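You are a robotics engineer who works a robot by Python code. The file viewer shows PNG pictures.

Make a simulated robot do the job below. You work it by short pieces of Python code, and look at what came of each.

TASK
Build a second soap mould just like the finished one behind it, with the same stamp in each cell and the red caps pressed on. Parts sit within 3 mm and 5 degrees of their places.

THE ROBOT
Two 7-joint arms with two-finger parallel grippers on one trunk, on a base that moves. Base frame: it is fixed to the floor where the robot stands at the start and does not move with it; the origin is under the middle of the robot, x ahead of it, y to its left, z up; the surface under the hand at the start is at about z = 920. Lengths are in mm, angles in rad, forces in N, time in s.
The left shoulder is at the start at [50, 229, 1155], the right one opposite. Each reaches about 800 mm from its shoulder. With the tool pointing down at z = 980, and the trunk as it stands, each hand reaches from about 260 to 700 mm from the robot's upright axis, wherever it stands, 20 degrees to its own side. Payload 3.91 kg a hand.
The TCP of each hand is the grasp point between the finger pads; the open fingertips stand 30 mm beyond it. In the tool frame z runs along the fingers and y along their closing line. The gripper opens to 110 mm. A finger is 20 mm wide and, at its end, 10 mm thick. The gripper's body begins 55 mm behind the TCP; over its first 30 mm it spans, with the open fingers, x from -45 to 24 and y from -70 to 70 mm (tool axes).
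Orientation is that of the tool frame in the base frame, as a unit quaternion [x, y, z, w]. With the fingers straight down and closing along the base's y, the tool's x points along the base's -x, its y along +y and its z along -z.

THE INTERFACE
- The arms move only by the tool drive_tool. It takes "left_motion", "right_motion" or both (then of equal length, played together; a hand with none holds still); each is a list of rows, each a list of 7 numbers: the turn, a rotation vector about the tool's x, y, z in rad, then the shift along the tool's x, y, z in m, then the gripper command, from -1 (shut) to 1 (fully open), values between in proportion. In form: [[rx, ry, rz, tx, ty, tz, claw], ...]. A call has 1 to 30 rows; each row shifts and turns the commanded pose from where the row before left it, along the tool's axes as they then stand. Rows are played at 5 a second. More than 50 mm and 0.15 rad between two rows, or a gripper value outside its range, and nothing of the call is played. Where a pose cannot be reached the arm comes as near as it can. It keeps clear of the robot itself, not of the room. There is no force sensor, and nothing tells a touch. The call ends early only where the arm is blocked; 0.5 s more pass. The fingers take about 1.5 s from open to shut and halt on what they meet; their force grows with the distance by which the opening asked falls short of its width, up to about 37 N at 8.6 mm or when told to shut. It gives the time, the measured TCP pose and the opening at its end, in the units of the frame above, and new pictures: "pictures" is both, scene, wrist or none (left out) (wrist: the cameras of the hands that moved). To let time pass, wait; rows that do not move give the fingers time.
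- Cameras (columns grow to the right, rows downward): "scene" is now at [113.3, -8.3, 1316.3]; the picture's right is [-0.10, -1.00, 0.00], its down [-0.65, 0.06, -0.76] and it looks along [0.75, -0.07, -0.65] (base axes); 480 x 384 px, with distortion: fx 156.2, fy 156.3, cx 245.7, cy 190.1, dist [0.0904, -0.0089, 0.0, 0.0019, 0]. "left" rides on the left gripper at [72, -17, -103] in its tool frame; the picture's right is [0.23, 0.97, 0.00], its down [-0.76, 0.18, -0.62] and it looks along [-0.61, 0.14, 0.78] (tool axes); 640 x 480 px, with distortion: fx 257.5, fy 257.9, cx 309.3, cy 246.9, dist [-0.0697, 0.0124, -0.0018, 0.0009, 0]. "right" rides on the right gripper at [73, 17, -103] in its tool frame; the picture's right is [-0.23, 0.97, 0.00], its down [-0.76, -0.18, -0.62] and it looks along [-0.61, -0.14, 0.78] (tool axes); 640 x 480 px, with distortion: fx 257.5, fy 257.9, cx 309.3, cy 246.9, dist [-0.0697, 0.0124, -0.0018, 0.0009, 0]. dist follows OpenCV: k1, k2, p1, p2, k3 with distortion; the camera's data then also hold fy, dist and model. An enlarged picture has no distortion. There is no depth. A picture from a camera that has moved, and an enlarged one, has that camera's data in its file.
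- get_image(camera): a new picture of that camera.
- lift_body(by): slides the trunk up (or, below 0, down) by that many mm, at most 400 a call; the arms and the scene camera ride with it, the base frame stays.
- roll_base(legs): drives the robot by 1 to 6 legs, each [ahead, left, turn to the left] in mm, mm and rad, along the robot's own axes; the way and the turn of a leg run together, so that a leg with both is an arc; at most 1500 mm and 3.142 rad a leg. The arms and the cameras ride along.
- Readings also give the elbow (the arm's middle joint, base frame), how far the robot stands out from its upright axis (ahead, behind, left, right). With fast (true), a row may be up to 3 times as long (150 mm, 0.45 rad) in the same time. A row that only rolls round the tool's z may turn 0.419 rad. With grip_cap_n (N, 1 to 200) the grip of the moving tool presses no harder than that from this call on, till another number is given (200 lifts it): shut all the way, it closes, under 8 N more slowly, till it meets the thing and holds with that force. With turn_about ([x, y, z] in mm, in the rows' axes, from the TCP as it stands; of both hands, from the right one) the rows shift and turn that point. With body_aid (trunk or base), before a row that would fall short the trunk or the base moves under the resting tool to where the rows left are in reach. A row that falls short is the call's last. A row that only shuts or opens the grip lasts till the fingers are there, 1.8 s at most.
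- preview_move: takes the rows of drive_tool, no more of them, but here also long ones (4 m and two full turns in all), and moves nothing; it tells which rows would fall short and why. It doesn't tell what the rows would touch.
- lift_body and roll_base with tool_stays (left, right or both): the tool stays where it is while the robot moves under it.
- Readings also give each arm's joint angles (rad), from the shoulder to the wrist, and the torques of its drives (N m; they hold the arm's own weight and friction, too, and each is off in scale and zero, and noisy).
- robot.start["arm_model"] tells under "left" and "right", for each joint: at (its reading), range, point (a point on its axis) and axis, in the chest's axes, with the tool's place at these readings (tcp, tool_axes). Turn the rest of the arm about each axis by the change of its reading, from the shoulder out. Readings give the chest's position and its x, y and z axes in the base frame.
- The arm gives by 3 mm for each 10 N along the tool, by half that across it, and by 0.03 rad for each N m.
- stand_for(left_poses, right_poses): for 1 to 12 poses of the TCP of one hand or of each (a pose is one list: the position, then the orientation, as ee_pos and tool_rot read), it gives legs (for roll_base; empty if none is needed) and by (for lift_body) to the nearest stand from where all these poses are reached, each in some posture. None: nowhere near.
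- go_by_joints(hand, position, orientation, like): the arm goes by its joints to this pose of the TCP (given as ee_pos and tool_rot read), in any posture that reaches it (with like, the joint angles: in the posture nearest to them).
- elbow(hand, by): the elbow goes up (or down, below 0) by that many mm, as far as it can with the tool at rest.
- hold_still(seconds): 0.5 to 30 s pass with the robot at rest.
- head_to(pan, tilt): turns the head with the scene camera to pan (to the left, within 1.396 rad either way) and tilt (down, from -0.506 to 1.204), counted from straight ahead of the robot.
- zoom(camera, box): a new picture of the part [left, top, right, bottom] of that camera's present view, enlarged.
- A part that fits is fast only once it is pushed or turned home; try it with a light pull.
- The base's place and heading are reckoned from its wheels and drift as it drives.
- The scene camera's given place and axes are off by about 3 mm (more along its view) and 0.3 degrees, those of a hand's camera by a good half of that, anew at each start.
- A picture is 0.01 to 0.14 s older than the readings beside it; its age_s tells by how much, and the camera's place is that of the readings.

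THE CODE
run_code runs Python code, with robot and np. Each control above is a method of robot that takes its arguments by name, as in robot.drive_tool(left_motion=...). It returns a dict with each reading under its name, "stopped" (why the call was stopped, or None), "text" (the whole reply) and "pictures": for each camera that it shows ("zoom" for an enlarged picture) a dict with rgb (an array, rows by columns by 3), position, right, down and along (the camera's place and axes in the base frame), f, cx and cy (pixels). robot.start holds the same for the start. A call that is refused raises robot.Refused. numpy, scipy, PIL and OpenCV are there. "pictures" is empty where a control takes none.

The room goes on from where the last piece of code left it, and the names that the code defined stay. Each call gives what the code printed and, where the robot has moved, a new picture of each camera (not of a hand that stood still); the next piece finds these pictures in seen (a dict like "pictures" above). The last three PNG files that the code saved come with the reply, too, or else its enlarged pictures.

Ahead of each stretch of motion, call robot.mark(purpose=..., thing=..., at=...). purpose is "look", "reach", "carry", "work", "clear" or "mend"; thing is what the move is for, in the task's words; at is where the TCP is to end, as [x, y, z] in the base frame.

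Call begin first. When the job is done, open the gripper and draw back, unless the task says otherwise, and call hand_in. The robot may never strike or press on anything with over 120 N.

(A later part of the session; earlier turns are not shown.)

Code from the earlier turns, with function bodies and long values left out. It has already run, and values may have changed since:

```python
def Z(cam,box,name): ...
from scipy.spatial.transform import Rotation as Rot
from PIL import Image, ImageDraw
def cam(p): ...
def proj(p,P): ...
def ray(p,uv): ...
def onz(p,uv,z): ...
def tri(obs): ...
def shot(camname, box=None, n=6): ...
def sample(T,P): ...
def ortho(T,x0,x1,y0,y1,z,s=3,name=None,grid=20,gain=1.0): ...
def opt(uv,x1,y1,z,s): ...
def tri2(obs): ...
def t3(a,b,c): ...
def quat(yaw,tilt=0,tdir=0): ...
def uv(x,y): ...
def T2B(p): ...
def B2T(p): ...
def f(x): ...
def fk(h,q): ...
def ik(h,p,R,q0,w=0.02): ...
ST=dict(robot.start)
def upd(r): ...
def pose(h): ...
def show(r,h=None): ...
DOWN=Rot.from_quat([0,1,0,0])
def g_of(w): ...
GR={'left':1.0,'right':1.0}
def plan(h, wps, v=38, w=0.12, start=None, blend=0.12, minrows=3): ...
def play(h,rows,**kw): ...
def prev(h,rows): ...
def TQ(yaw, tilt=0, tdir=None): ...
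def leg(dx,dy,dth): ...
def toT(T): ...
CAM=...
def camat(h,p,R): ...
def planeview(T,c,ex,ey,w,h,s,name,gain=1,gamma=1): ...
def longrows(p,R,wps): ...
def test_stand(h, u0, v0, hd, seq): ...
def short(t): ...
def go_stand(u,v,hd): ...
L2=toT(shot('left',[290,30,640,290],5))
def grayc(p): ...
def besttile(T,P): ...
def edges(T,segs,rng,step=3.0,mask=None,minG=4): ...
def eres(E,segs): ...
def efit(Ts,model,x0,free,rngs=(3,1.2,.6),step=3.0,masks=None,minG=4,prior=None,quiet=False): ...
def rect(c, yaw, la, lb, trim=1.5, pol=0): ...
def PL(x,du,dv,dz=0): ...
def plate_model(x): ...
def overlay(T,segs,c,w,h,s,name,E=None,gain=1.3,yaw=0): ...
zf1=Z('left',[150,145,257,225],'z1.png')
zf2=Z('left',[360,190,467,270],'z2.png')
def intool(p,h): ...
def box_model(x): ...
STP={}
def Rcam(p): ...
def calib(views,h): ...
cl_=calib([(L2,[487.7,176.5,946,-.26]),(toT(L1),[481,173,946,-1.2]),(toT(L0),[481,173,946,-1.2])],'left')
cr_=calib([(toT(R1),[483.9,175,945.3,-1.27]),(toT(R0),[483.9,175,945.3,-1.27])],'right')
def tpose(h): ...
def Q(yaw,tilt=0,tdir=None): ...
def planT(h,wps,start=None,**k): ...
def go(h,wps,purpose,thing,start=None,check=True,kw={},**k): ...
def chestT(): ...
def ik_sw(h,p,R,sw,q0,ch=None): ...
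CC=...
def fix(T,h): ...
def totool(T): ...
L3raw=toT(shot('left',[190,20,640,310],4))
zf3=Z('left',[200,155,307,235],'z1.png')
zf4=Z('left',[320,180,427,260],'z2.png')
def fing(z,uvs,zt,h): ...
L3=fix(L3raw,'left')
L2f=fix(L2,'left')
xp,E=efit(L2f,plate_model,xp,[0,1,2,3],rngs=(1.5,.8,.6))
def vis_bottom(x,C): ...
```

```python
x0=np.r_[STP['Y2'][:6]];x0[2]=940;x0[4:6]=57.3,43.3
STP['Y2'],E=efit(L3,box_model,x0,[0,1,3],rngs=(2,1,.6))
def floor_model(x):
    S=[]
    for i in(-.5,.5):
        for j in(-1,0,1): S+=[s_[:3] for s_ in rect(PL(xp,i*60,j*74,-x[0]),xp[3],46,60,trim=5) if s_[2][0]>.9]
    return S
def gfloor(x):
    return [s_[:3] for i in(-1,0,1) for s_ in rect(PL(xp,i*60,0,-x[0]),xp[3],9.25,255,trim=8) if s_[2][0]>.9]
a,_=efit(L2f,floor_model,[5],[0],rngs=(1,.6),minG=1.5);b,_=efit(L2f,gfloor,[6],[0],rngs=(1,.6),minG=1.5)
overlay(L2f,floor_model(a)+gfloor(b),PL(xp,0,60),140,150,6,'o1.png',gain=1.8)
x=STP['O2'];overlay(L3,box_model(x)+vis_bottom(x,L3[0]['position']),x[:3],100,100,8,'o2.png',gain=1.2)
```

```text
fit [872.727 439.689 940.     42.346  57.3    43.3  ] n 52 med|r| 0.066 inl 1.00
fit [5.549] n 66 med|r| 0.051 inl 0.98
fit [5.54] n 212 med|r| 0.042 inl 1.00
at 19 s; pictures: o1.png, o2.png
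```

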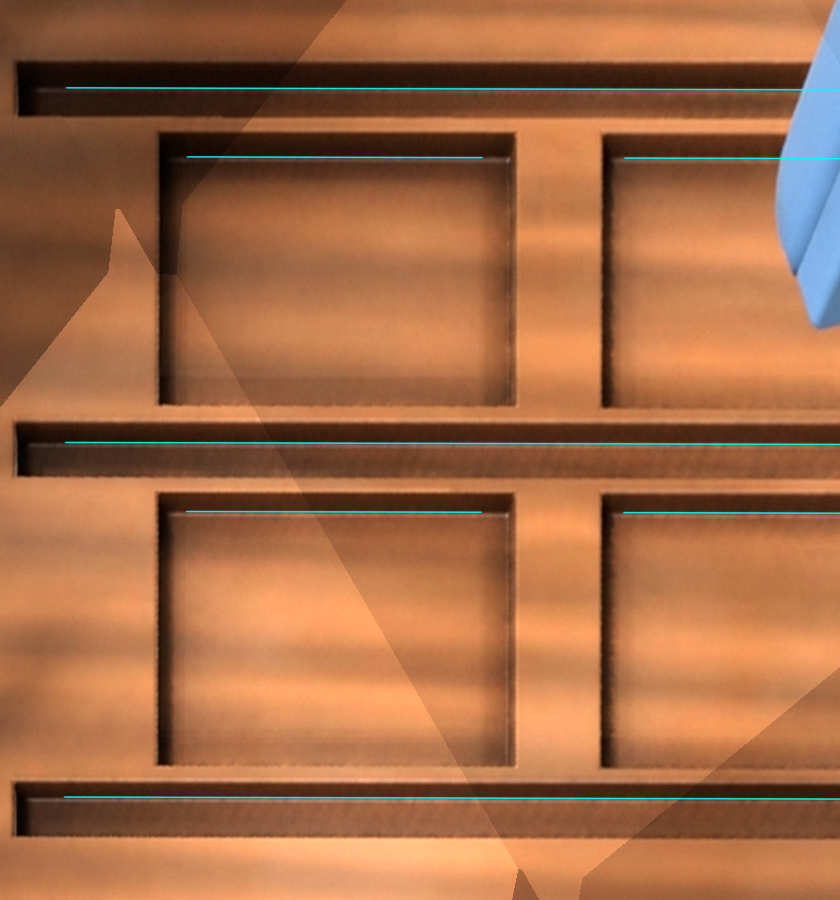

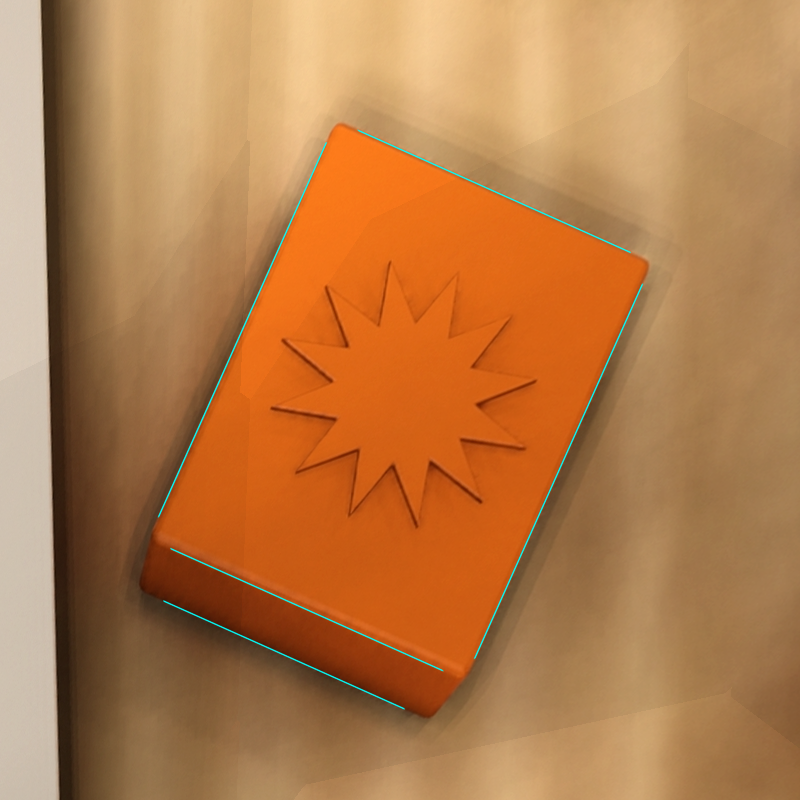

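```python
def cpose(h):
    p=fix(toT(robot.get_image(camera=h)['pictures'][h]),h);return p['P'],p['R']
def mv(h,wps,purpose,thing,**k):
    r=go(h,wps,purpose,thing,start=cpose(h),**k);P,R=cpose(h)
    print('   cam tcp',P,'err',P-np.array(wps[-1][0]),'rot',np.degrees((R*wps[-1][1].inv()).as_rotvec()));return r
def grip(h,w,**kw):
    g=g_of(w);r=upd(robot.drive_tool(**{h+'_motion':[[0,0,0,0,0,0,g]]},**kw));GR[h]=g;print('grip',ST[h+'_width'],r['stopped'],'t',ST['time_s']);return r
def look(h,box,n=4): return fix(toT(shot(h,box,n)),h)
def lookat(h,pts,n=4,m=15):
    c=toT(robot.get_image(camera=h)['pictures'][h]);u=proj(c,np.array(pts,float))
    b=[max(0,u[:,0].min()-m),max(0,u[:,1].min()-m),min(640,u[:,0].max()+m),min(480,u[:,1].max()+m)]
    return look(h,b,n)
x=STP['O1']
mv('left',[([x[0],x[1],962.8],Q(x[3]-180),56)],'reach','orange sun stamp',v=25)
G=look('left',[240,130,390,250],4)
x2,E=efit(G,box_model,x,[0,1,2,3],rngs=(2,1,.6));print(G[0]['R'].inv().apply(x2[:3]-G[0]['P']))
```

```text
t 20.2 rows 4 at [655.115 453.755 964.9  ] err [-1.405 -1.117  2.1  ] rot err [0.025 0.323 0.277] w 56.1 elbow [ 517.  717. 1148.] q [1.614, 2.143, -1.587, 2.016, 1.562, -1.602, -0.7] chest z 1154.3
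   cam tcp [656.423 453.475 964.331] err [-0.096 -1.397  1.531] rot [-0.003  0.33   0.134]
fit [656.462 454.748 936.786  73.748  57.3    43.3    11.924] n 55 med|r| 0.021 inl 1.00
[ 1.279 -0.165 27.544]
at 20 s; pictures: scene, left, 294_zoom.png, 295_zoom.png, 296_zoom.png
```

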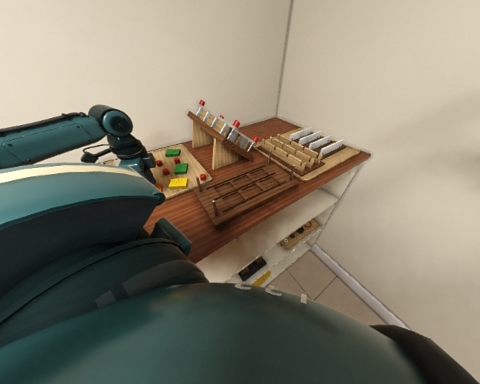

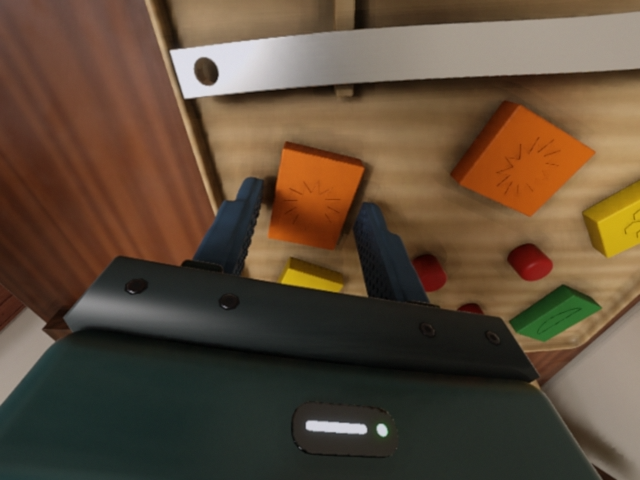

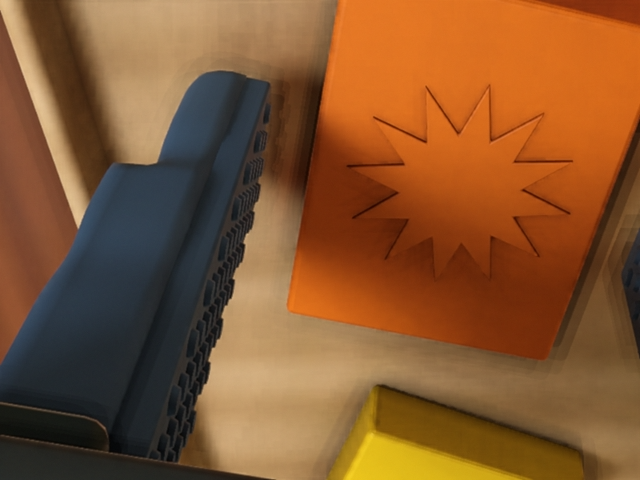

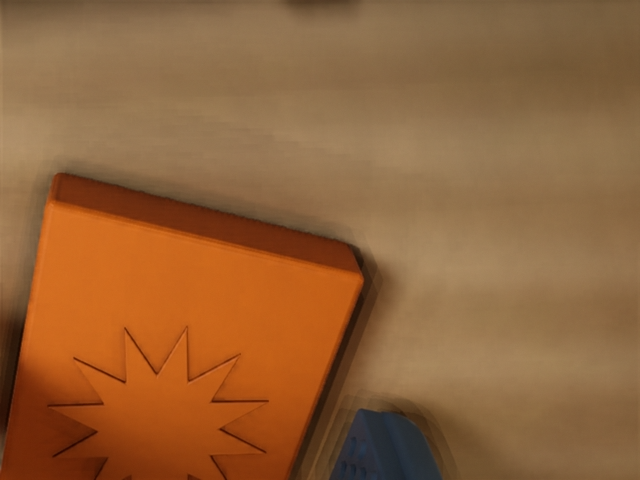

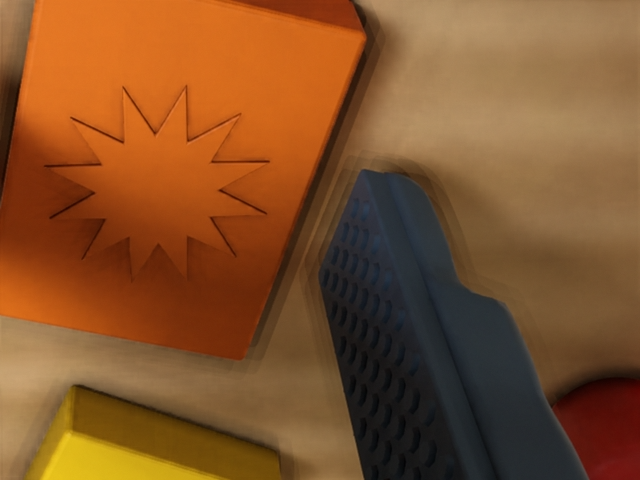

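```python
G2_=look('left',[190,20,640,300],4)
print(G2_[0]['P'],G[0]['P'],[p['age_s'] for p in G2_[:3]])
for k in('O1','O2'):
    for T in (L3,G2_):
        efit(T,box_model,STP[k],[0,1,2,3],rngs=(3,1,.6))
    efit([L3,G2_],box_model,STP[k],[0,1,2,3,4,5],rngs=(3,1,.6))
def circ(c,r,n=24,pol=0,a0=0,a1=360):
    c=np.array(c,float);a=np.radians(np.linspace(a0,a1,n+1));d=np.stack([np.cos(a),np.sin(a),0*a],1);k=1/np.cos((a[1]-a[0])/2*.8)
    return [(c+r*k*d[i],c+r*k*d[i+1],d[i]+d[i+1],pol) for i in range(n)]
efit([L3,G2_],lambda x:circ(x[:3],x[3]),[616,523.5,948,5],[0,1,2,3],rngs=(3,1,.6))
x2,E=efit(G2_,box_model,STP['O1'],[0,1,2,3],rngs=(3,1,.6))
overlay(G2_,box_model(x2),x2[:3],100,100,8,'o1.png',E,gain=1.2)
c,Rc=chestT();a,b,_=fk('left',ST['left_joint angles']);print('fk',Rc.apply(a)+c)
a,b,_=fk('left',[1.644, 2.129, -1.449, 2.004, 1.618, -1.756, -0.686]);print('fk before',Rc.apply(a)+c)
```

```text
[656.423 453.475 964.331] [656.423 453.475 964.331] [0.136, 0.136, 0.136]
fit [656.522 454.881 939.661  73.715  57.3    43.3    11.924] n 49 med|r| 0.035 inl 1.00
fit [656.457 454.733 936.762  73.753  57.3    43.3    11.924] n 56 med|r| 0.016 inl 1.00
fit [656.288 450.312 928.926  73.735  60.727  45.996  11.924] n 117 med|r| 0.025 inl 1.00
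fit [772.472 473.398 939.873 -24.136  57.3    43.3    12.092] n 58 med|r| 0.013 inl 1.00
fit [772.403 473.144 936.695 -24.085  57.3    43.3    12.092] n 56 med|r| 0.026 inl 1.00
fit [780.647 469.288 927.269 -24.104  61.508  46.477  12.092] n 118 med|r| 0.067 inl 1.00
fit [613.863 522.746 935.874   5.474] n 46 med|r| 0.041 inl 1.00
fit [656.457 454.733 936.762  73.753  57.3    43.3    11.924] n 56 med|r| 0.016 inl 1.00
fk [656.984 452.022 965.671]
fk before [ 656.863  452.894 1011.414]
at 20 s; pictures: o1.png
```

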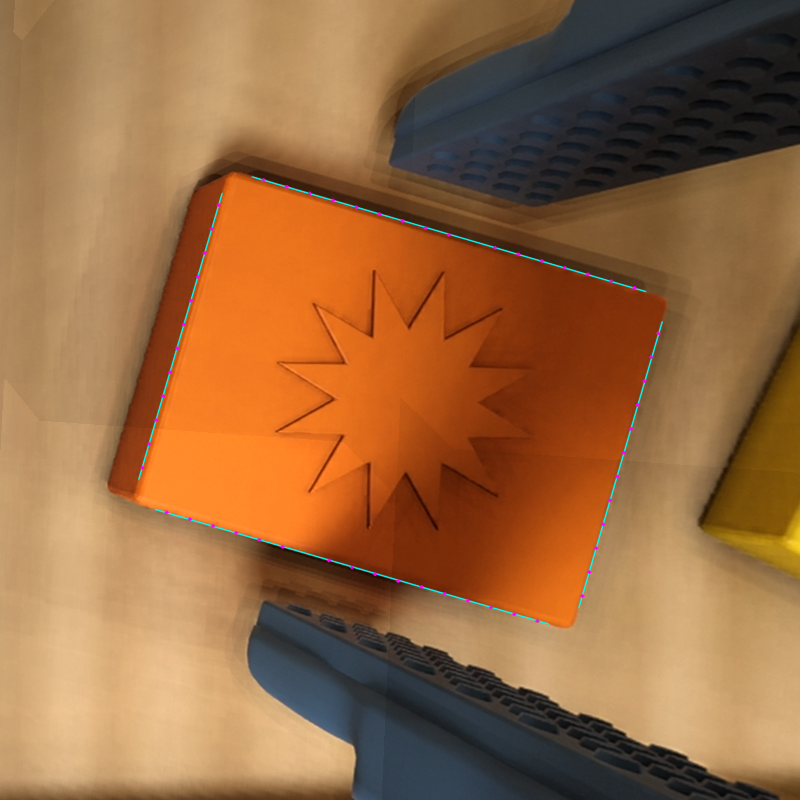

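```python
print(L3[0]['age_s'],L2[0]['age_s'])
r=upd(robot.hold_still(seconds=0.5))
G=look('left',[255,130,385,255],4);print(G[0]['P'],tpose('left')[0],G[0]['age_s'])
x2,E=efit(G,box_model,STP['O1'],[0,1,2,3],rngs=(3,1,.6));print(G[0]['R'].inv().apply(x2[:3]-G[0]['P']))
def blank(): Image.new('RGB',(8,8)).save('b.png')
blank()
```

```text
0.132 0.115
[656.451 453.323 964.555] [655.227 453.669 965.1  ] 0.115
fit [656.39  454.641 938.541  73.761  57.3    43.3    11.924] n 58 med|r| 0.023 inl 1.00
[ 1.296 -0.303 26.013]
at 21 s; pictures: scene, b.png
```

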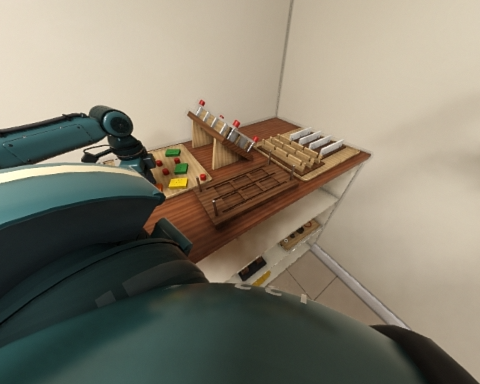

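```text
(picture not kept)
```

```python
def rel(h,t,rv=(0,0,0),w=None,n=2,settle=2,**kw):
    # small move in the tool frame (mm, rad)
    g=GR[h] if w is None else g_of(w)
    rows=[[*(np.array(rv,float)/n),*(np.array(t,float)/1000/n),g] for _ in range(n)]+[[0,0,0,0,0,0,g]]*settle
    rows=[[float(v) for v in r_] for r_ in rows];r=play(h,rows,**kw);return r
robot.mark(purpose='reach',thing='orange sun stamp',at=T2B([656.4,454.6,961.5]).tolist())
rel('left',[1.2,-.3,3.0],n=1,settle=0)
grip('left',38.5)
def held_stamp(x0,h='left',box=[250,120,390,260]):
    T=totool(look(h,box,4))
    def m(x):
        R=Rot.from_rotvec(np.radians([x[4],x[5],0]))
        return [(R.apply(a)+x[:3],R.apply(b)+x[:3],R.apply(n)) for a,b,n,_ in rect([0,0,0],x[3],57.3,43.3,trim=3)]
    x,E=efit(T,m,x0,[0,1,2,3],rngs=(3,1,.6));return x,T,m
hs,T,m=held_stamp([0,0,23,0,0,0])
overlay(T,m(hs),hs[:3],100,100,7,'o1.png',gain=1.2);print(cpose('left')[0])
```

```text
grip 43.2 None t 22.4
fit [ 0.04  -0.435 23.027 -0.232  0.     0.   ] n 47 med|r| 0.023 inl 0.91
[654.655 453.812 962.047]
at 22 s; pictures: scene, left, o1.png
```

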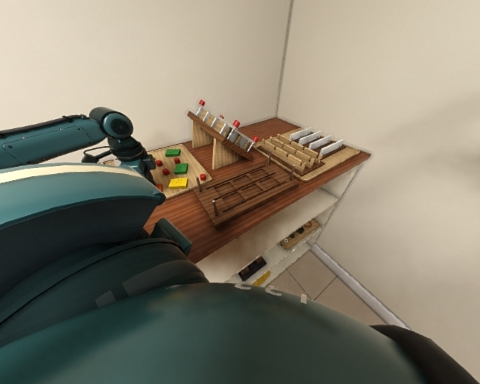

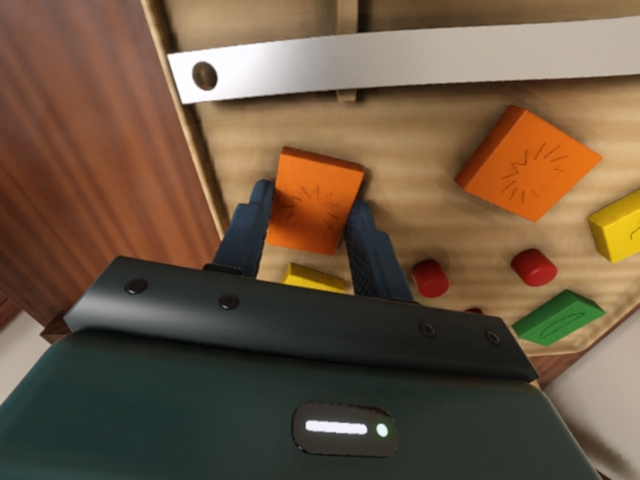

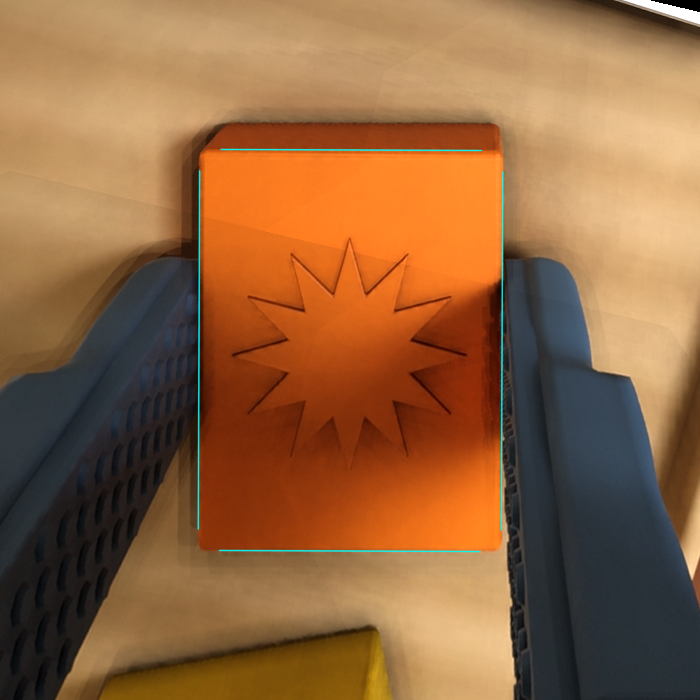

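```python
def go(h,wps,purpose,thing,start=None,check=True,kw={},settle=2,**k):
    rows=planT(h,wps,start,**k)
    if check:
        t=prev(h,rows)
        if not t.startswith('every'): raise RuntimeError(t)
    rows=rows+[[0,0,0,0,0,0,rows[-1][6]]]*settle
    robot.mark(purpose=purpose,thing=thing,at=[float(x) for x in T2B(wps[-1][0])])
    r=play(h,rows,**kw);p,R=tpose(h)
    print('t',ST['time_s'],'rows',len(rows),'err',p-np.array(wps[-1][0]),'w',ST[h+'_width'],'elbow',B2T(ST[h+'_elbow']).round(),'q',np.round(ST[h+'_joint angles'],2),'chest z',ST['chest position'][2])
    return r
def freemask(T,h,extra=None):
    # true where the ray is not hidden by the gripper (rough) or by the held part
    p=T[0];w=ST[h+'_width'];C=p['R'].inv().apply(p['position']-p['P'])
    boxes=[((-13,w/2-2,-60),(13,w/2+13,32)),((-13,-w/2-13,-60),(13,-w/2+2,32)),((-14,w/2,-60),(14,w/2+21,10)),((-14,-w/2-21,-60),(14,-w/2,10)),((-45,-73,-90),(26,73,-50))]+(extra or [])
    lo=np.array([b[0] for b in boxes],float);hi=np.array([b[1] for b in boxes],float)
    def m(P):
        d=p['R'].inv().apply(P-p['P'])-C;t0=(lo-C)/d;t1=(hi-C)/d
        a=np.minimum(t0,t1).max(1);b=np.maximum(t0,t1).min(1)
        return not np.any((a<b)&(a<1)&(b>0))
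    return m
def fitplate(h,x0,extra=None,box=[60,0,600,300],n=3,rngs=(4,2,1,.6),model=None,T=None):
    T=T or look(h,box,n)
    x,E=efit([T],model or plate_model,x0,[0,1,2,3],rngs=rngs,masks=[freemask(T,h,extra)]);return x,E,T
P,R=cpose('left');tg=PL(xp,30,74)
mv('left',[(P+[0,0,45],R,None),([610,390,1066],Q(-101),None),([528,268,1066],Q(-91),None),([tg[0],tg[1],1030],Q(xp[3]-90),None),([tg[0],tg[1],xp[2]+35.5+7],Q(xp[3]-90),None)],'carry','orange sun stamp')
SB=[((-31,-24,21),(31,24,37))]
x,E,T=fitplate('left',xp,SB)
hs,Th,m=held_stamp(hs)
overlay(T,plate_model(x),PL(x,0,40),220,170,5,'o1.png',E,gain=1.6)
def pocket_err(x,T,hs,i,j):
    P,R=T[0]['P'],T[0]['R'];c=P+R.apply(hs[:3]+np.array([0,0,12.3]));tg=PL(x,30*i,74*j)
    a=R.apply([np.cos(np.radians(hs[3])),np.sin(np.radians(hs[3])),0]);ya=(np.degrees(np.arctan2(a[1],a[0]))-x[3]-90+90)%180-90
    print('to go (u,v,z to rim)',tg-c,'yaw err',ya,'tilt',R.apply([0,0,1])[:2]);return tg-c,ya
d,ya=pocket_err(x,T,hs,1,1)
```

```text
t 25.3 rows 14 err [-0.176  1.78  -0.86 ] w 43.2 elbow [ 609.  534. 1141.] q [ 1.19  1.46 -1.1   2.14  1.58 -1.68  0.38] chest z 1156.2
   cam tcp [514.989 250.418 985.355] err [-1.202  1.55  -2.805] rot [ 0.101 -0.286 -0.371]
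fit [484.858 176.212 944.647  -0.166  45.9    59.9     9.25  255.5    60.     74.   ] n 171 med|r| 0.087 inl 1.00
fit [ 0.084 -0.526 22.867 -0.123  0.     0.   ] n 54 med|r| 0.022 inl 0.93
to go (u,v,z to rim) [ 0.433 -0.443 -5.54 ] yaw err -0.2341531789295459 tilt [0.005 0.002]
at 25 s; pictures: scene, left, o1.png
```

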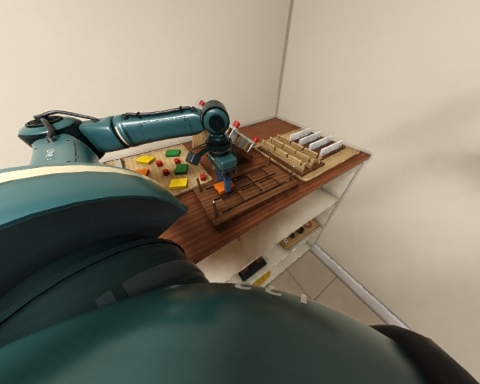

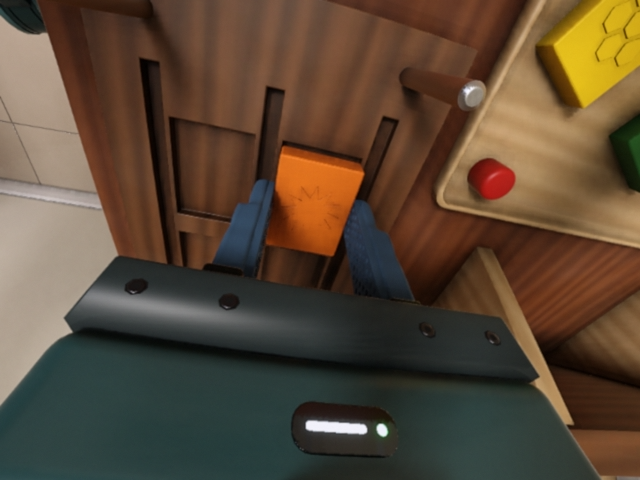

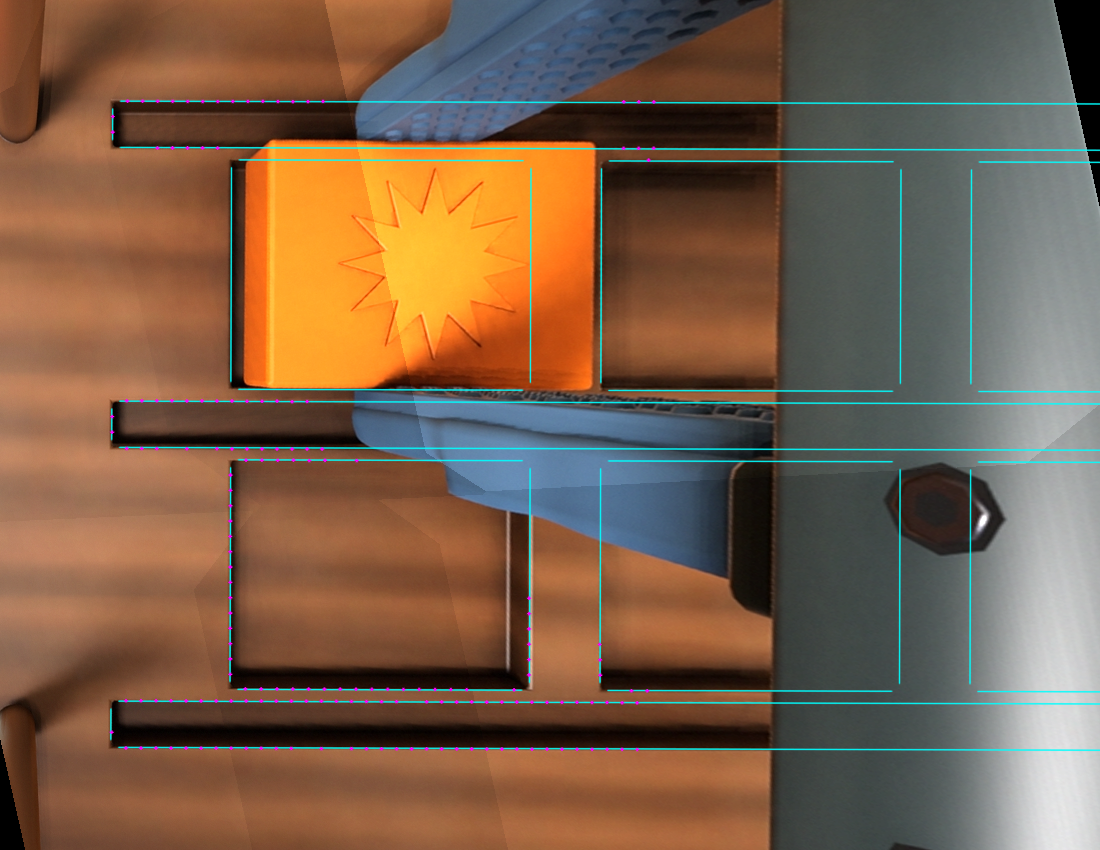

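```python
def insert(h,T,d,ya,depth,thing,n=3,purpose='carry',**kw):
    R=T[0]['R'];g=GR[h];lat=R.inv().apply([d[0],d[1],0]);dn=R.inv().apply([0,0,d[2]-depth]);rv=R.inv().apply([0,0,-np.radians(ya)])
    rows=[[*rv,*((lat+dn*.1)/1000),g]]+[[0,0,0,*(dn*.9/n/1000),g]]*n+[[0,0,0,0,0,0,g]]*2
    robot.mark(purpose=purpose,thing=thing,at=T2B(T[0]['P']+np.array(d)-[0,0,depth]).tolist())
    return play(h,[[float(v) for v in r_] for r_ in rows],**kw)
insert('left',T,d,ya,4.6,'orange sun stamp',n=2)
x,E,T=fitplate('left',x,SB)
hs,Th,m=held_stamp(hs)
d,ya=pocket_err(x,T,hs,1,1)
overlay(T,[],PL(x,30,74),110,90,8,'o1.png',gain=1.6)
```

```text
fit [485.451 176.082 945.923  -0.225  45.9    59.9     9.25  255.5    60.     74.   ] n 167 med|r| 0.063 inl 1.00
fit [ 0.084 -0.529 22.872 -0.161  0.     0.   ] n 54 med|r| 0.018 inl 0.96
to go (u,v,z to rim) [-0.321 -0.153  3.099] yaw err 0.2762458213282315 tilt [0.006 0.003]
at 26 s; pictures: scene, left, o1.png
```

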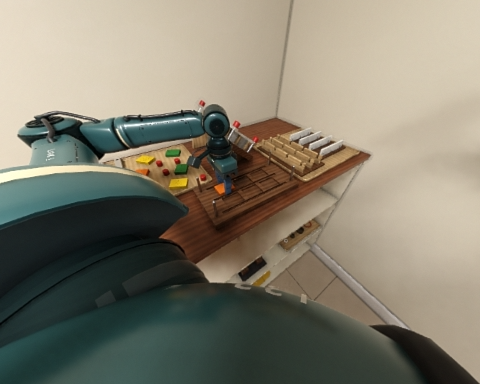

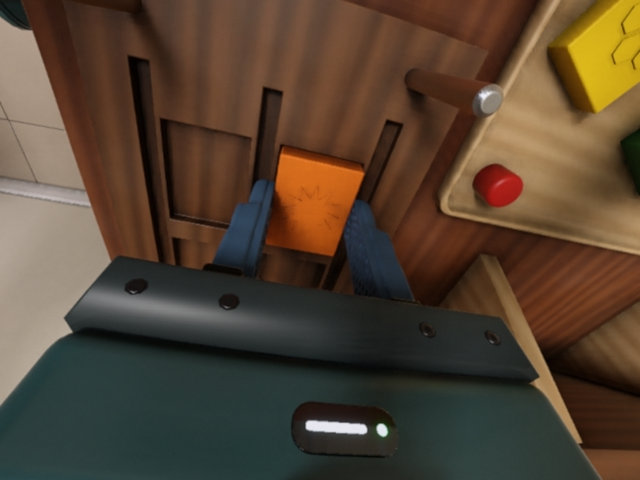

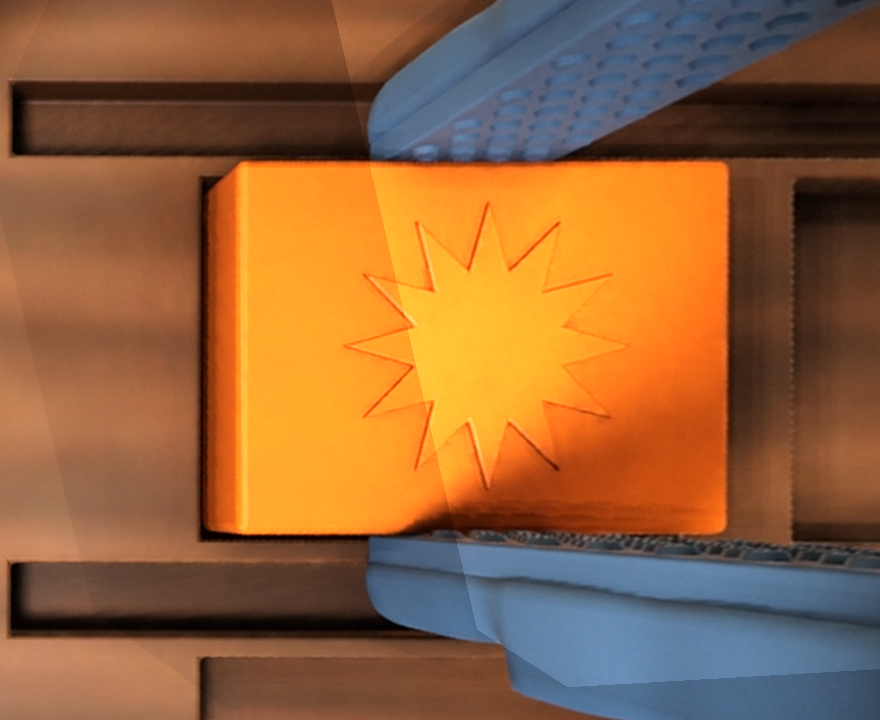

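```python
def release(h,w,dz=0,thing=''):
    robot.mark(purpose='clear',thing=thing,at=T2B(tpose(h)[0]).tolist())
    rows=([[0,0,0,0,0,dz/1000,GR[h]]] if dz else [])+[[0,0,0,0,0,0,g_of(w)]]
    r=play(h,rows);print('released',ST[h+'_width'])
release('left',50,1.6,'orange sun stamp')
T=look('left',[130,40,420,290],3)
x,E,T=fitplate('left',x,SB,T=T)
def seated(T,x,i,j):
    y,E=efit([T],box_model,np.r_[PL(x,30*i,74*j,6.5),x[3]+90,57.3,43.3],[0,1,2,3],rngs=(2,1,.6),quiet=True)
    print('stamp',i,j,'offset',y[:3]-PL(x,30*i,74*j),'yaw',y[3]-x[3]-90,len(E));return y
y=seated(T,x,1,1)
def to_pick(k,yaw,w,thing,via=None,zh=988):
    P,R=cpose('left');s_=STP[k];t=np.array([s_[0],s_[1],zh]);y0=np.degrees((R*DOWN.inv()).as_rotvec()[2])
    d=t-P;d[2]=0;L=np.linalg.norm(d);d/=L
    wps=[(P+[0,0,30],R,None),(np.r_[(P+d*25)[:2],1062],Q(y0+(yaw-y0)*.1),w),(np.r_[(P+d*min(L-40,max(L*.55,150)))[:2],1062],Q(y0+(yaw-y0)*.7),w),(t+[0,0,22]-d*6,Q(yaw),w),(t,Q(yaw),w)]
    mv('left',wps,'reach',thing)
    T=lookat('left',[np.array(s_[:3])+[a,b,0] for a in(-30,30) for b in(-30,30)],4)
    x,E=efit(T,box_model,np.r_[s_[:4],57.3,43.3],[0,1,2,3],rngs=(5,2,1,.6))
    print('in tool',T[0]['R'].inv().apply(x[:3]-T[0]['P']))
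    overlay(T,box_model(x),x[:3],130,130,5,'o1.png',gain=1.2);return x,T
xs,T=to_pick('Y2',-47.65,71,'yellow honeycomb stamp')
```

```text
released 50.0
fit [484.882 176.858 944.178  -0.231  45.9    59.9     9.25  255.5    60.     74.   ] n 173 med|r| 0.072 inl 1.00
stamp 1 1 offset [0.186 0.231 9.043] yaw 0.2807750776599818 57
t 30.7 rows 17 err [ 1.208 -0.673  1.1  ] w 71.1 elbow [ 604.  568. 1154.] q [ 1.13  1.57 -1.02  0.81  1.49 -1.65 -0.32] chest z 1151.6
   cam tcp [874.145 439.155 988.34 ] err [ 1.417 -0.534  0.34 ] rot [-0.028 -0.297 -0.153]
fit [874.299 438.9   939.271  42.351  57.3    43.3  ] n 55 med|r| 0.051 inl 1.00
in tool [-0.103 -0.23  49.069]
at 31 s; pictures: scene, left, o1.png
```

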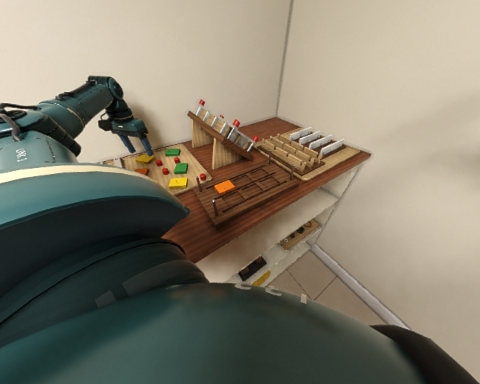

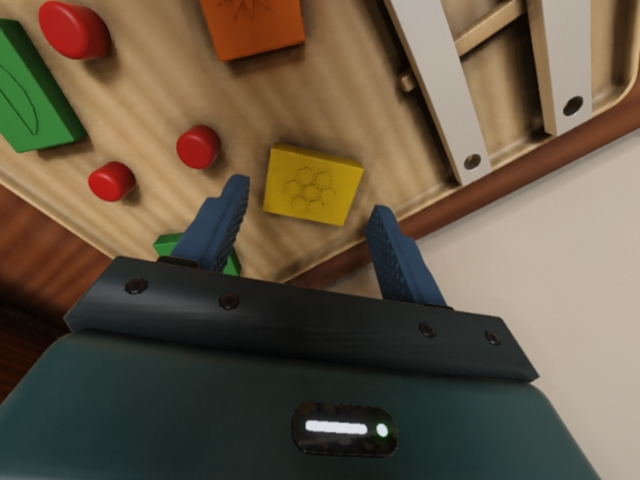

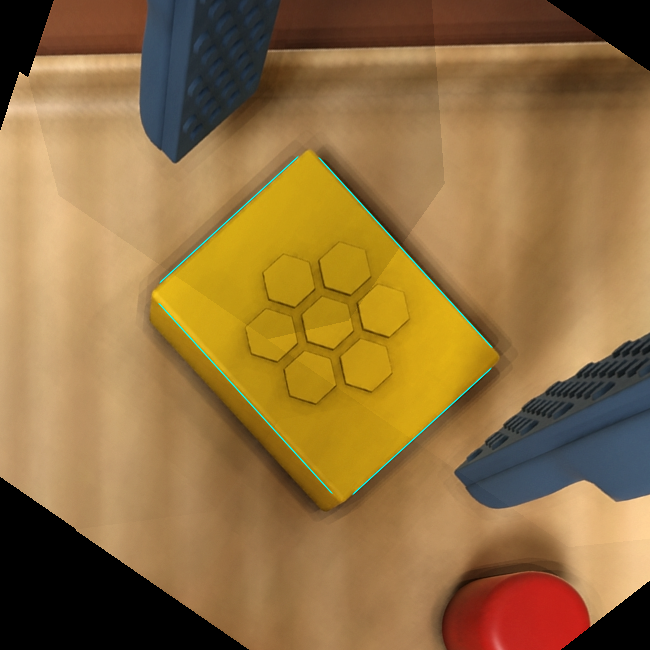

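```python
def pick_stamp(xs,T,long_,thing):
    P,R=T[0]['P'],T[0]['R'];t=R.inv().apply(xs[:3]-P)
    a=R.inv().apply([np.cos(np.radians(xs[3])),np.sin(np.radians(xs[3])),0]);ya=np.degrees(np.arctan2(a[1],a[0]));ya=(ya+45)%90-45
    print('move',t-[0,0,22.5],'yaw',ya)
    g=GR['left'];lat=np.array([t[0],t[1],0]);dn=np.array([0,0,t[2]-22.5])
    rows=[[0,0,np.radians(ya)*.7,*((lat*.7+dn*.25)/1000),g],[0,0,np.radians(ya)*.3,*((lat*.3+dn*.45)/1000),g],[0,0,0,*(dn*.3/1000),g],[0,0,0,0,0,0,g_of(52.5 if long_ else 38.5)]]
    robot.mark(purpose='reach',thing=thing,at=T2B(xs[:3]+[0,0,23]).tolist())
    play('left',[[float(v) for v in r_] for r_ in rows]);print('w',ST['left_width'])
    return held_stamp([0,0,23,90 if long_ else 0,0,0],box=[235,120,400,260])[0]
def carry_stamp(hs,i,j,yaw,thing,xp_):
    P,R=cpose('left');tg=PL(xp_,30*i,74*j);y0=np.degrees((R*DOWN.inv()).as_rotvec()[2]);y1=yaw+xp_[3]
    tg=tg-Q(y1).apply([hs[0],hs[1],0]);d=tg-P;d[2]=0;L=np.linalg.norm(d);d/=L
    wps=[(P+[0,0,35],R,None),(np.r_[(P+d*45)[:2],1060],Q(y0+(y1-y0)*.15),None),(np.r_[(tg-d*30)[:2],1066],Q(y0+(y1-y0)*.95),None),([tg[0],tg[1],1028],Q(y1),None),([tg[0],tg[1],xp_[2]+hs[2]+12.3+7],Q(y1),None)]
    mv('left',wps,'carry',thing)
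    SBx=[((-31,-24,21),(31,24,37))] if abs(hs[3])<45 else [((-24,-31,21),(24,31,37))]
    return measure_pocket(hs,i,j,xp_,SBx)
PLACED=[(1,1)]
def fitplate(h,x0,extra=None,box=[60,0,600,300],n=3,rngs=(4,2,1,.6),model=None,T=None):
    T=T or look(h,box,n);m0=freemask(T,h,extra);C=T[0]['position']
    def m(P):
        if not m0(P): return False
        Rz=Rot.from_euler('z',-x0[3],degrees=True)
        for dz in(0,5,10):
            q=Rz.apply(P+(C-P)*dz/(C[2]-P[2])-x0[:3])
            for i,j in PLACED:
                if abs(q[0]-30*i)<25.5 and abs(q[1]-74*j)<32.5: return False
        return True
    x,E=efit([T],model or plate_model,x0,[0,1,2,3],rngs=rngs,masks=[m]);return x,E,T
def measure_pocket(hs,i,j,x0,SBx):
    x,E,T=fitplate('left',x0,SBx)
    hs,_,_=held_stamp(hs,box=[235,120,400,260])
    d,ya=pocket_err(x,T,hs,i,j)
    overlay(T,plate_model(x),PL(x,0,55*j),220,170,4.5,'o1.png',E,gain=1.6)
    return x,T,hs,d,ya,SBx
hs=pick_stamp(xs,T,True,'yellow honeycomb stamp')
xp=np.r_[485.3,176,945.2,-.2,xp[4:]]
if 54<ST['left_width']<59 and abs(hs[2]-23)<2:
    x,T,hs,d,ya,SBx=carry_stamp(hs,-1,1,0,'yellow honeycomb stamp',xp)
    y=seated(T,x,1,1)
```

```text
move [-0.103 -0.23  26.569] yaw -0.15433263045895274
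w 57.3
fit [-0.327 -0.61  24.214 89.791  0.     0.   ] n 55 med|r| 0.056 inl 0.95
t 36.3 rows 19 err [-1.789 -1.236 -0.114] w 57.3 elbow [ 612.  502. 1126.] q [ 1.13  1.34 -0.99  2.28  1.6  -1.74  2.2 ] chest z 1152.6
   cam tcp [454.089 250.664 988.834] err [-1.145 -0.052  0.12 ] rot [-0.223  0.002  0.195]
fit [486.551 176.998 945.316  -0.137  45.9    59.9     9.25  255.5    60.     74.   ] n 311 med|r| 0.040 inl 1.00
fit [-0.303 -0.513 23.95  89.781  0.     0.   ] n 49 med|r| 0.029 inl 0.86
to go (u,v,z to rim) [ 2.338  1.06  -7.271] yaw err 0.3509580414553284 tilt [-0.    -0.004]
stamp 1 1 offset [-0.233 -1.048  8.541] yaw 0.6209243411708911 26
at 36 s; pictures: scene, left, o1.png
```

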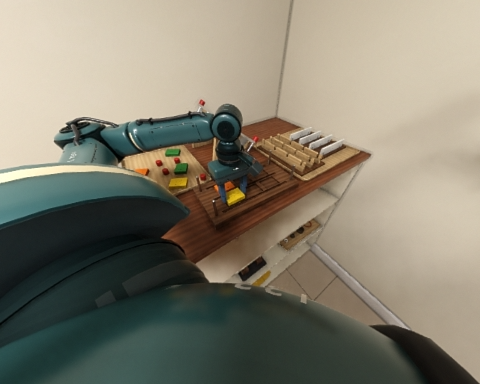

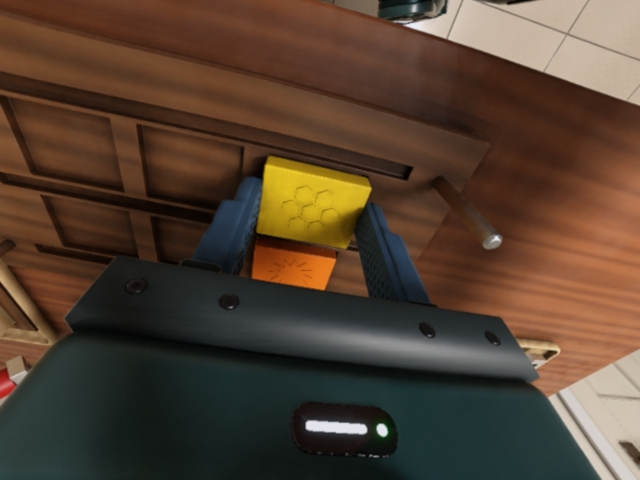

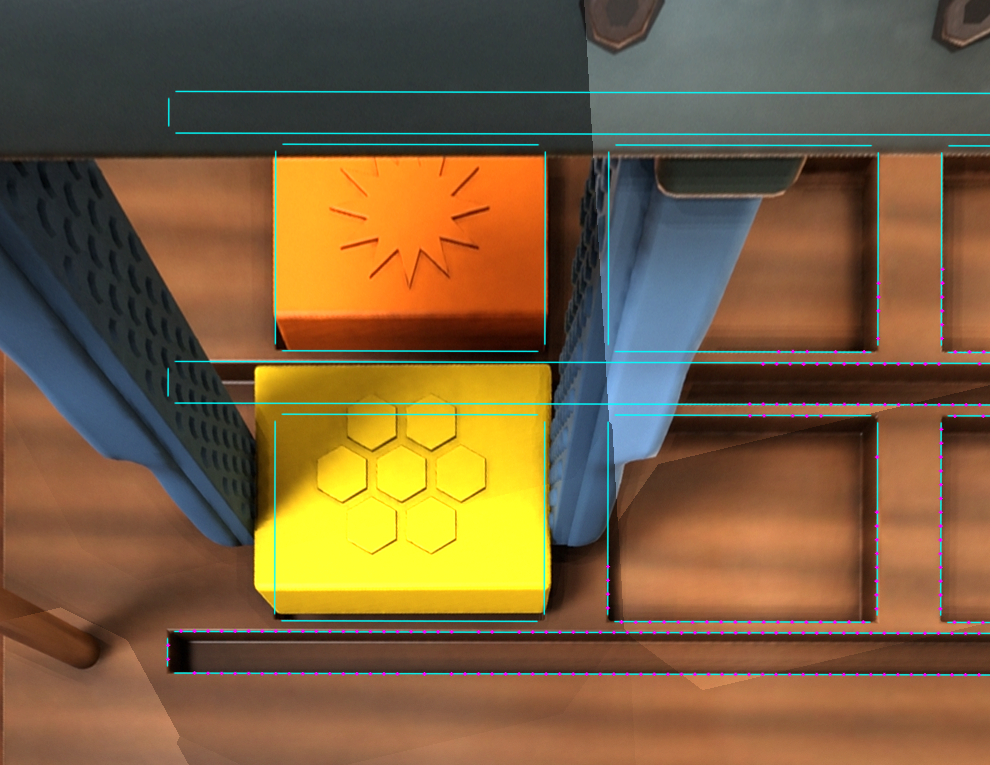

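```python
insert('left',T,d,ya,4.6,'yellow honeycomb stamp',n=2)
x,T,hs,d,ya,SBx=measure_pocket(hs,-1,1,x,SBx)
```

```text
fit [486.586 176.799 945.108  -0.175  45.9    59.9     9.25  255.5    60.     74.   ] n 296 med|r| 0.039 inl 1.00
fit [ 3.512  0.546 16.284 89.917  0.     0.   ] n 46 med|r| 0.016 inl 0.91
to go (u,v,z to rim) [ 2.661 -0.709 -7.377] yaw err -0.05235177573491967 tilt [0.004 0.001]
at 37 s; pictures: scene, left, o1.png
```

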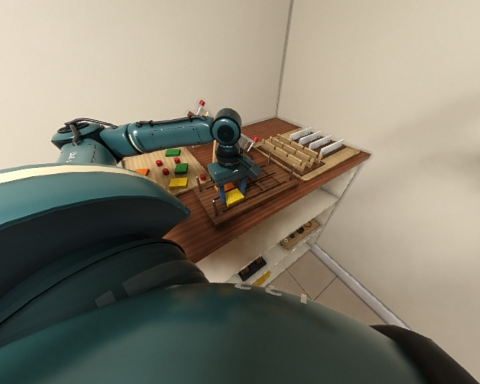

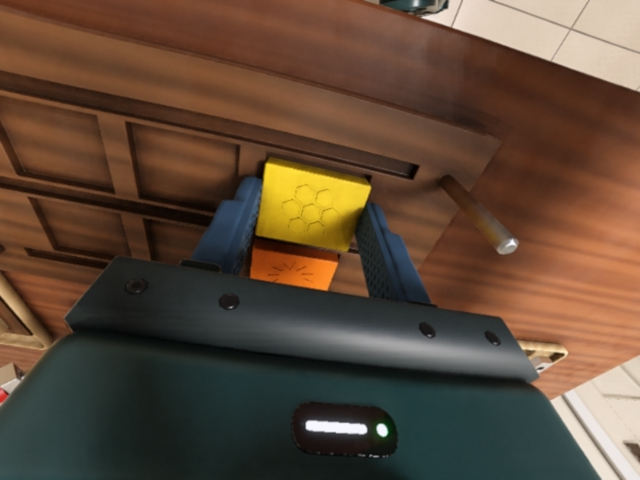

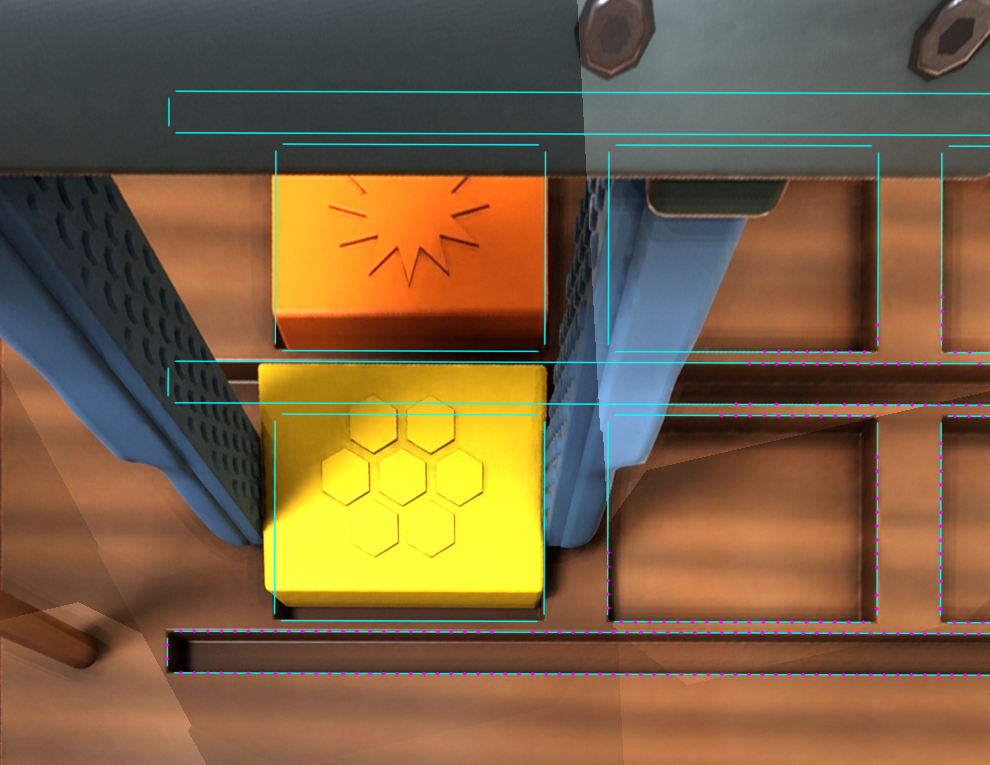

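```python
P,R=T[0]['P'],T[0]['R'];print('hand rel pocket',P-PL(x,-30,74))
Tz=look('left',[235,120,400,260],5)
def sbox(x_):
    R_=Rot.from_euler('z',x_[3],degrees=True);Rt_=Rot.from_rotvec(np.radians([x_[4],x_[5],0]))*R_
    return [(Rt_.apply(a)+x_[:3],Rt_.apply(b)+x_[:3],Rt_.apply(n)) for a,b,n,_ in rect([0,0,0],0,57.3,43.3,trim=3)]
y,E=efit(Tz,sbox,np.r_[PL(x,-30,74,13),90,0,-6],[0,1,2,3,4,5],rngs=(3,1.5,.8,.5));print('stamp rel pocket',y[:3]-PL(x,-30,74),'in tool',R.inv().apply(y[:3]-P))
overlay(Tz,sbox(y),PL(x,-30,74),100,80,9,'o1.png',E,gain=1.4)
print(ST['left_width'],ST['left_joint torques'],ST['left_joint angles'])
```

```text
hand rel pocket [ 0.741  0.129 35.973]
fit [458.002 250.774 957.34   89.374  -0.652  -7.05 ] n 50 med|r| 0.021 inl 0.98
stamp rel pocket [ 1.189 -0.116 12.232] in tool [-0.361 -0.255 23.743]
57.1 [3.65, 4.0, 2.56, -0.95, -0.44, 0.02, 0.04] [1.107, 1.351, -1.0, 2.276, 1.571, -1.723, 2.171]
at 37 s; pictures: o1.png
```

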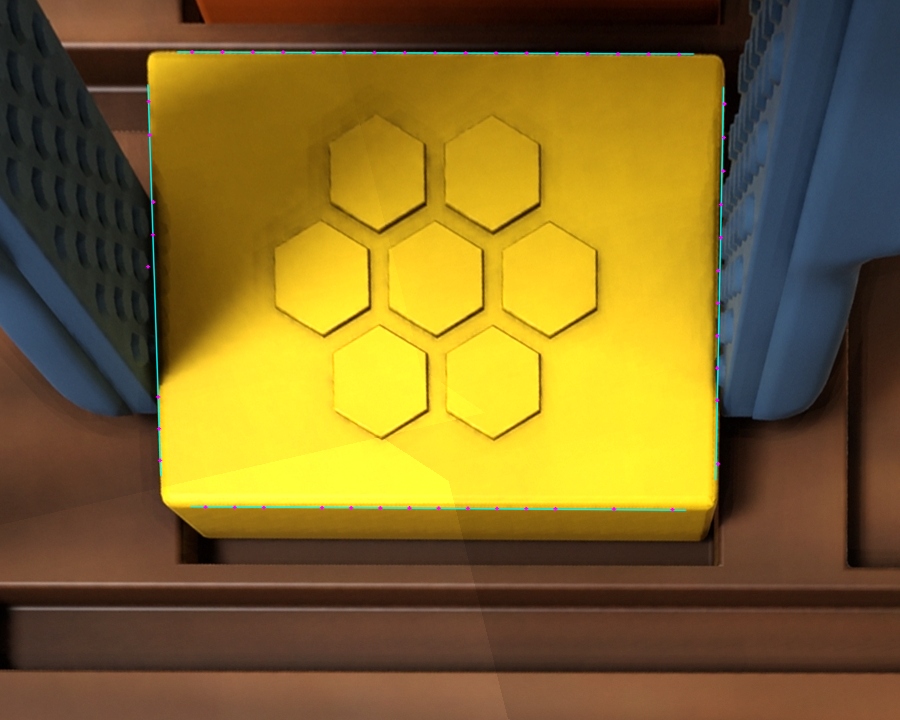

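```python
def rows_abs(h,P,R,poses,g=None):
    rows=[];g=GR[h] if g is None else g
    for a,b in poses:
        rows.append([*map(float,(R.inv()*b).as_rotvec()),*map(float,R.inv().apply(np.array(a)-P)/1000),g]);P,R=np.array(a),b
    return rows
Rs=Rot.from_rotvec(np.radians([y[4],y[5],0]));bc=y[:3]+Rs.apply([0,0,-14]);tg=PL(x,-30,74)
print('bottom centre rel',bc-tg)
sh=np.r_[(tg-bc)[:2],0]*0.9;poses=[(P+sh,R)]
for f_ in(.5,1):
    dR=Rot.from_rotvec(-Rs.as_rotvec()*f_);c=bc+sh+[0,0,(tg[2]-3.5-bc[2])*f_]
    poses.append((c+dR.apply(P-bc),dR*R))
rows=rows_abs('left',P,R,poses)+[[0,0,0,0,0,0,GR['left']]]*2
robot.mark(purpose='mend',thing='yellow honeycomb stamp',at=T2B(poses[-1][0]).tolist())
play('left',rows)
x,E,T=fitplate('left',x,SBx)
Tz=look('left',[235,120,400,260],5)
y,E=efit(Tz,sbox,np.r_[PL(x,-30,74,10.5),90,0,0],[0,1,2,3,4,5],rngs=(3,1.5,.8,.5));print('stamp rel pocket',y[:3]-PL(x,-30,74))
overlay(Tz,sbox(y),PL(x,-30,74),100,80,8,'o1.png',E,gain=1.4)
```

```text
bottom centre rel [ 2.907 -0.275 -1.661]
fit [486.654 176.734 944.379  -0.153  45.9    59.9     9.25  255.5    60.     74.   ] n 267 med|r| 0.028 inl 1.00
fit [457.09  250.202 953.136  89.599  -0.074  -1.929] n 49 med|r| 0.027 inl 0.96
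stamp rel pocket [ 0.238 -0.611  8.757]
at 39 s; pictures: scene, left, o1.png
```

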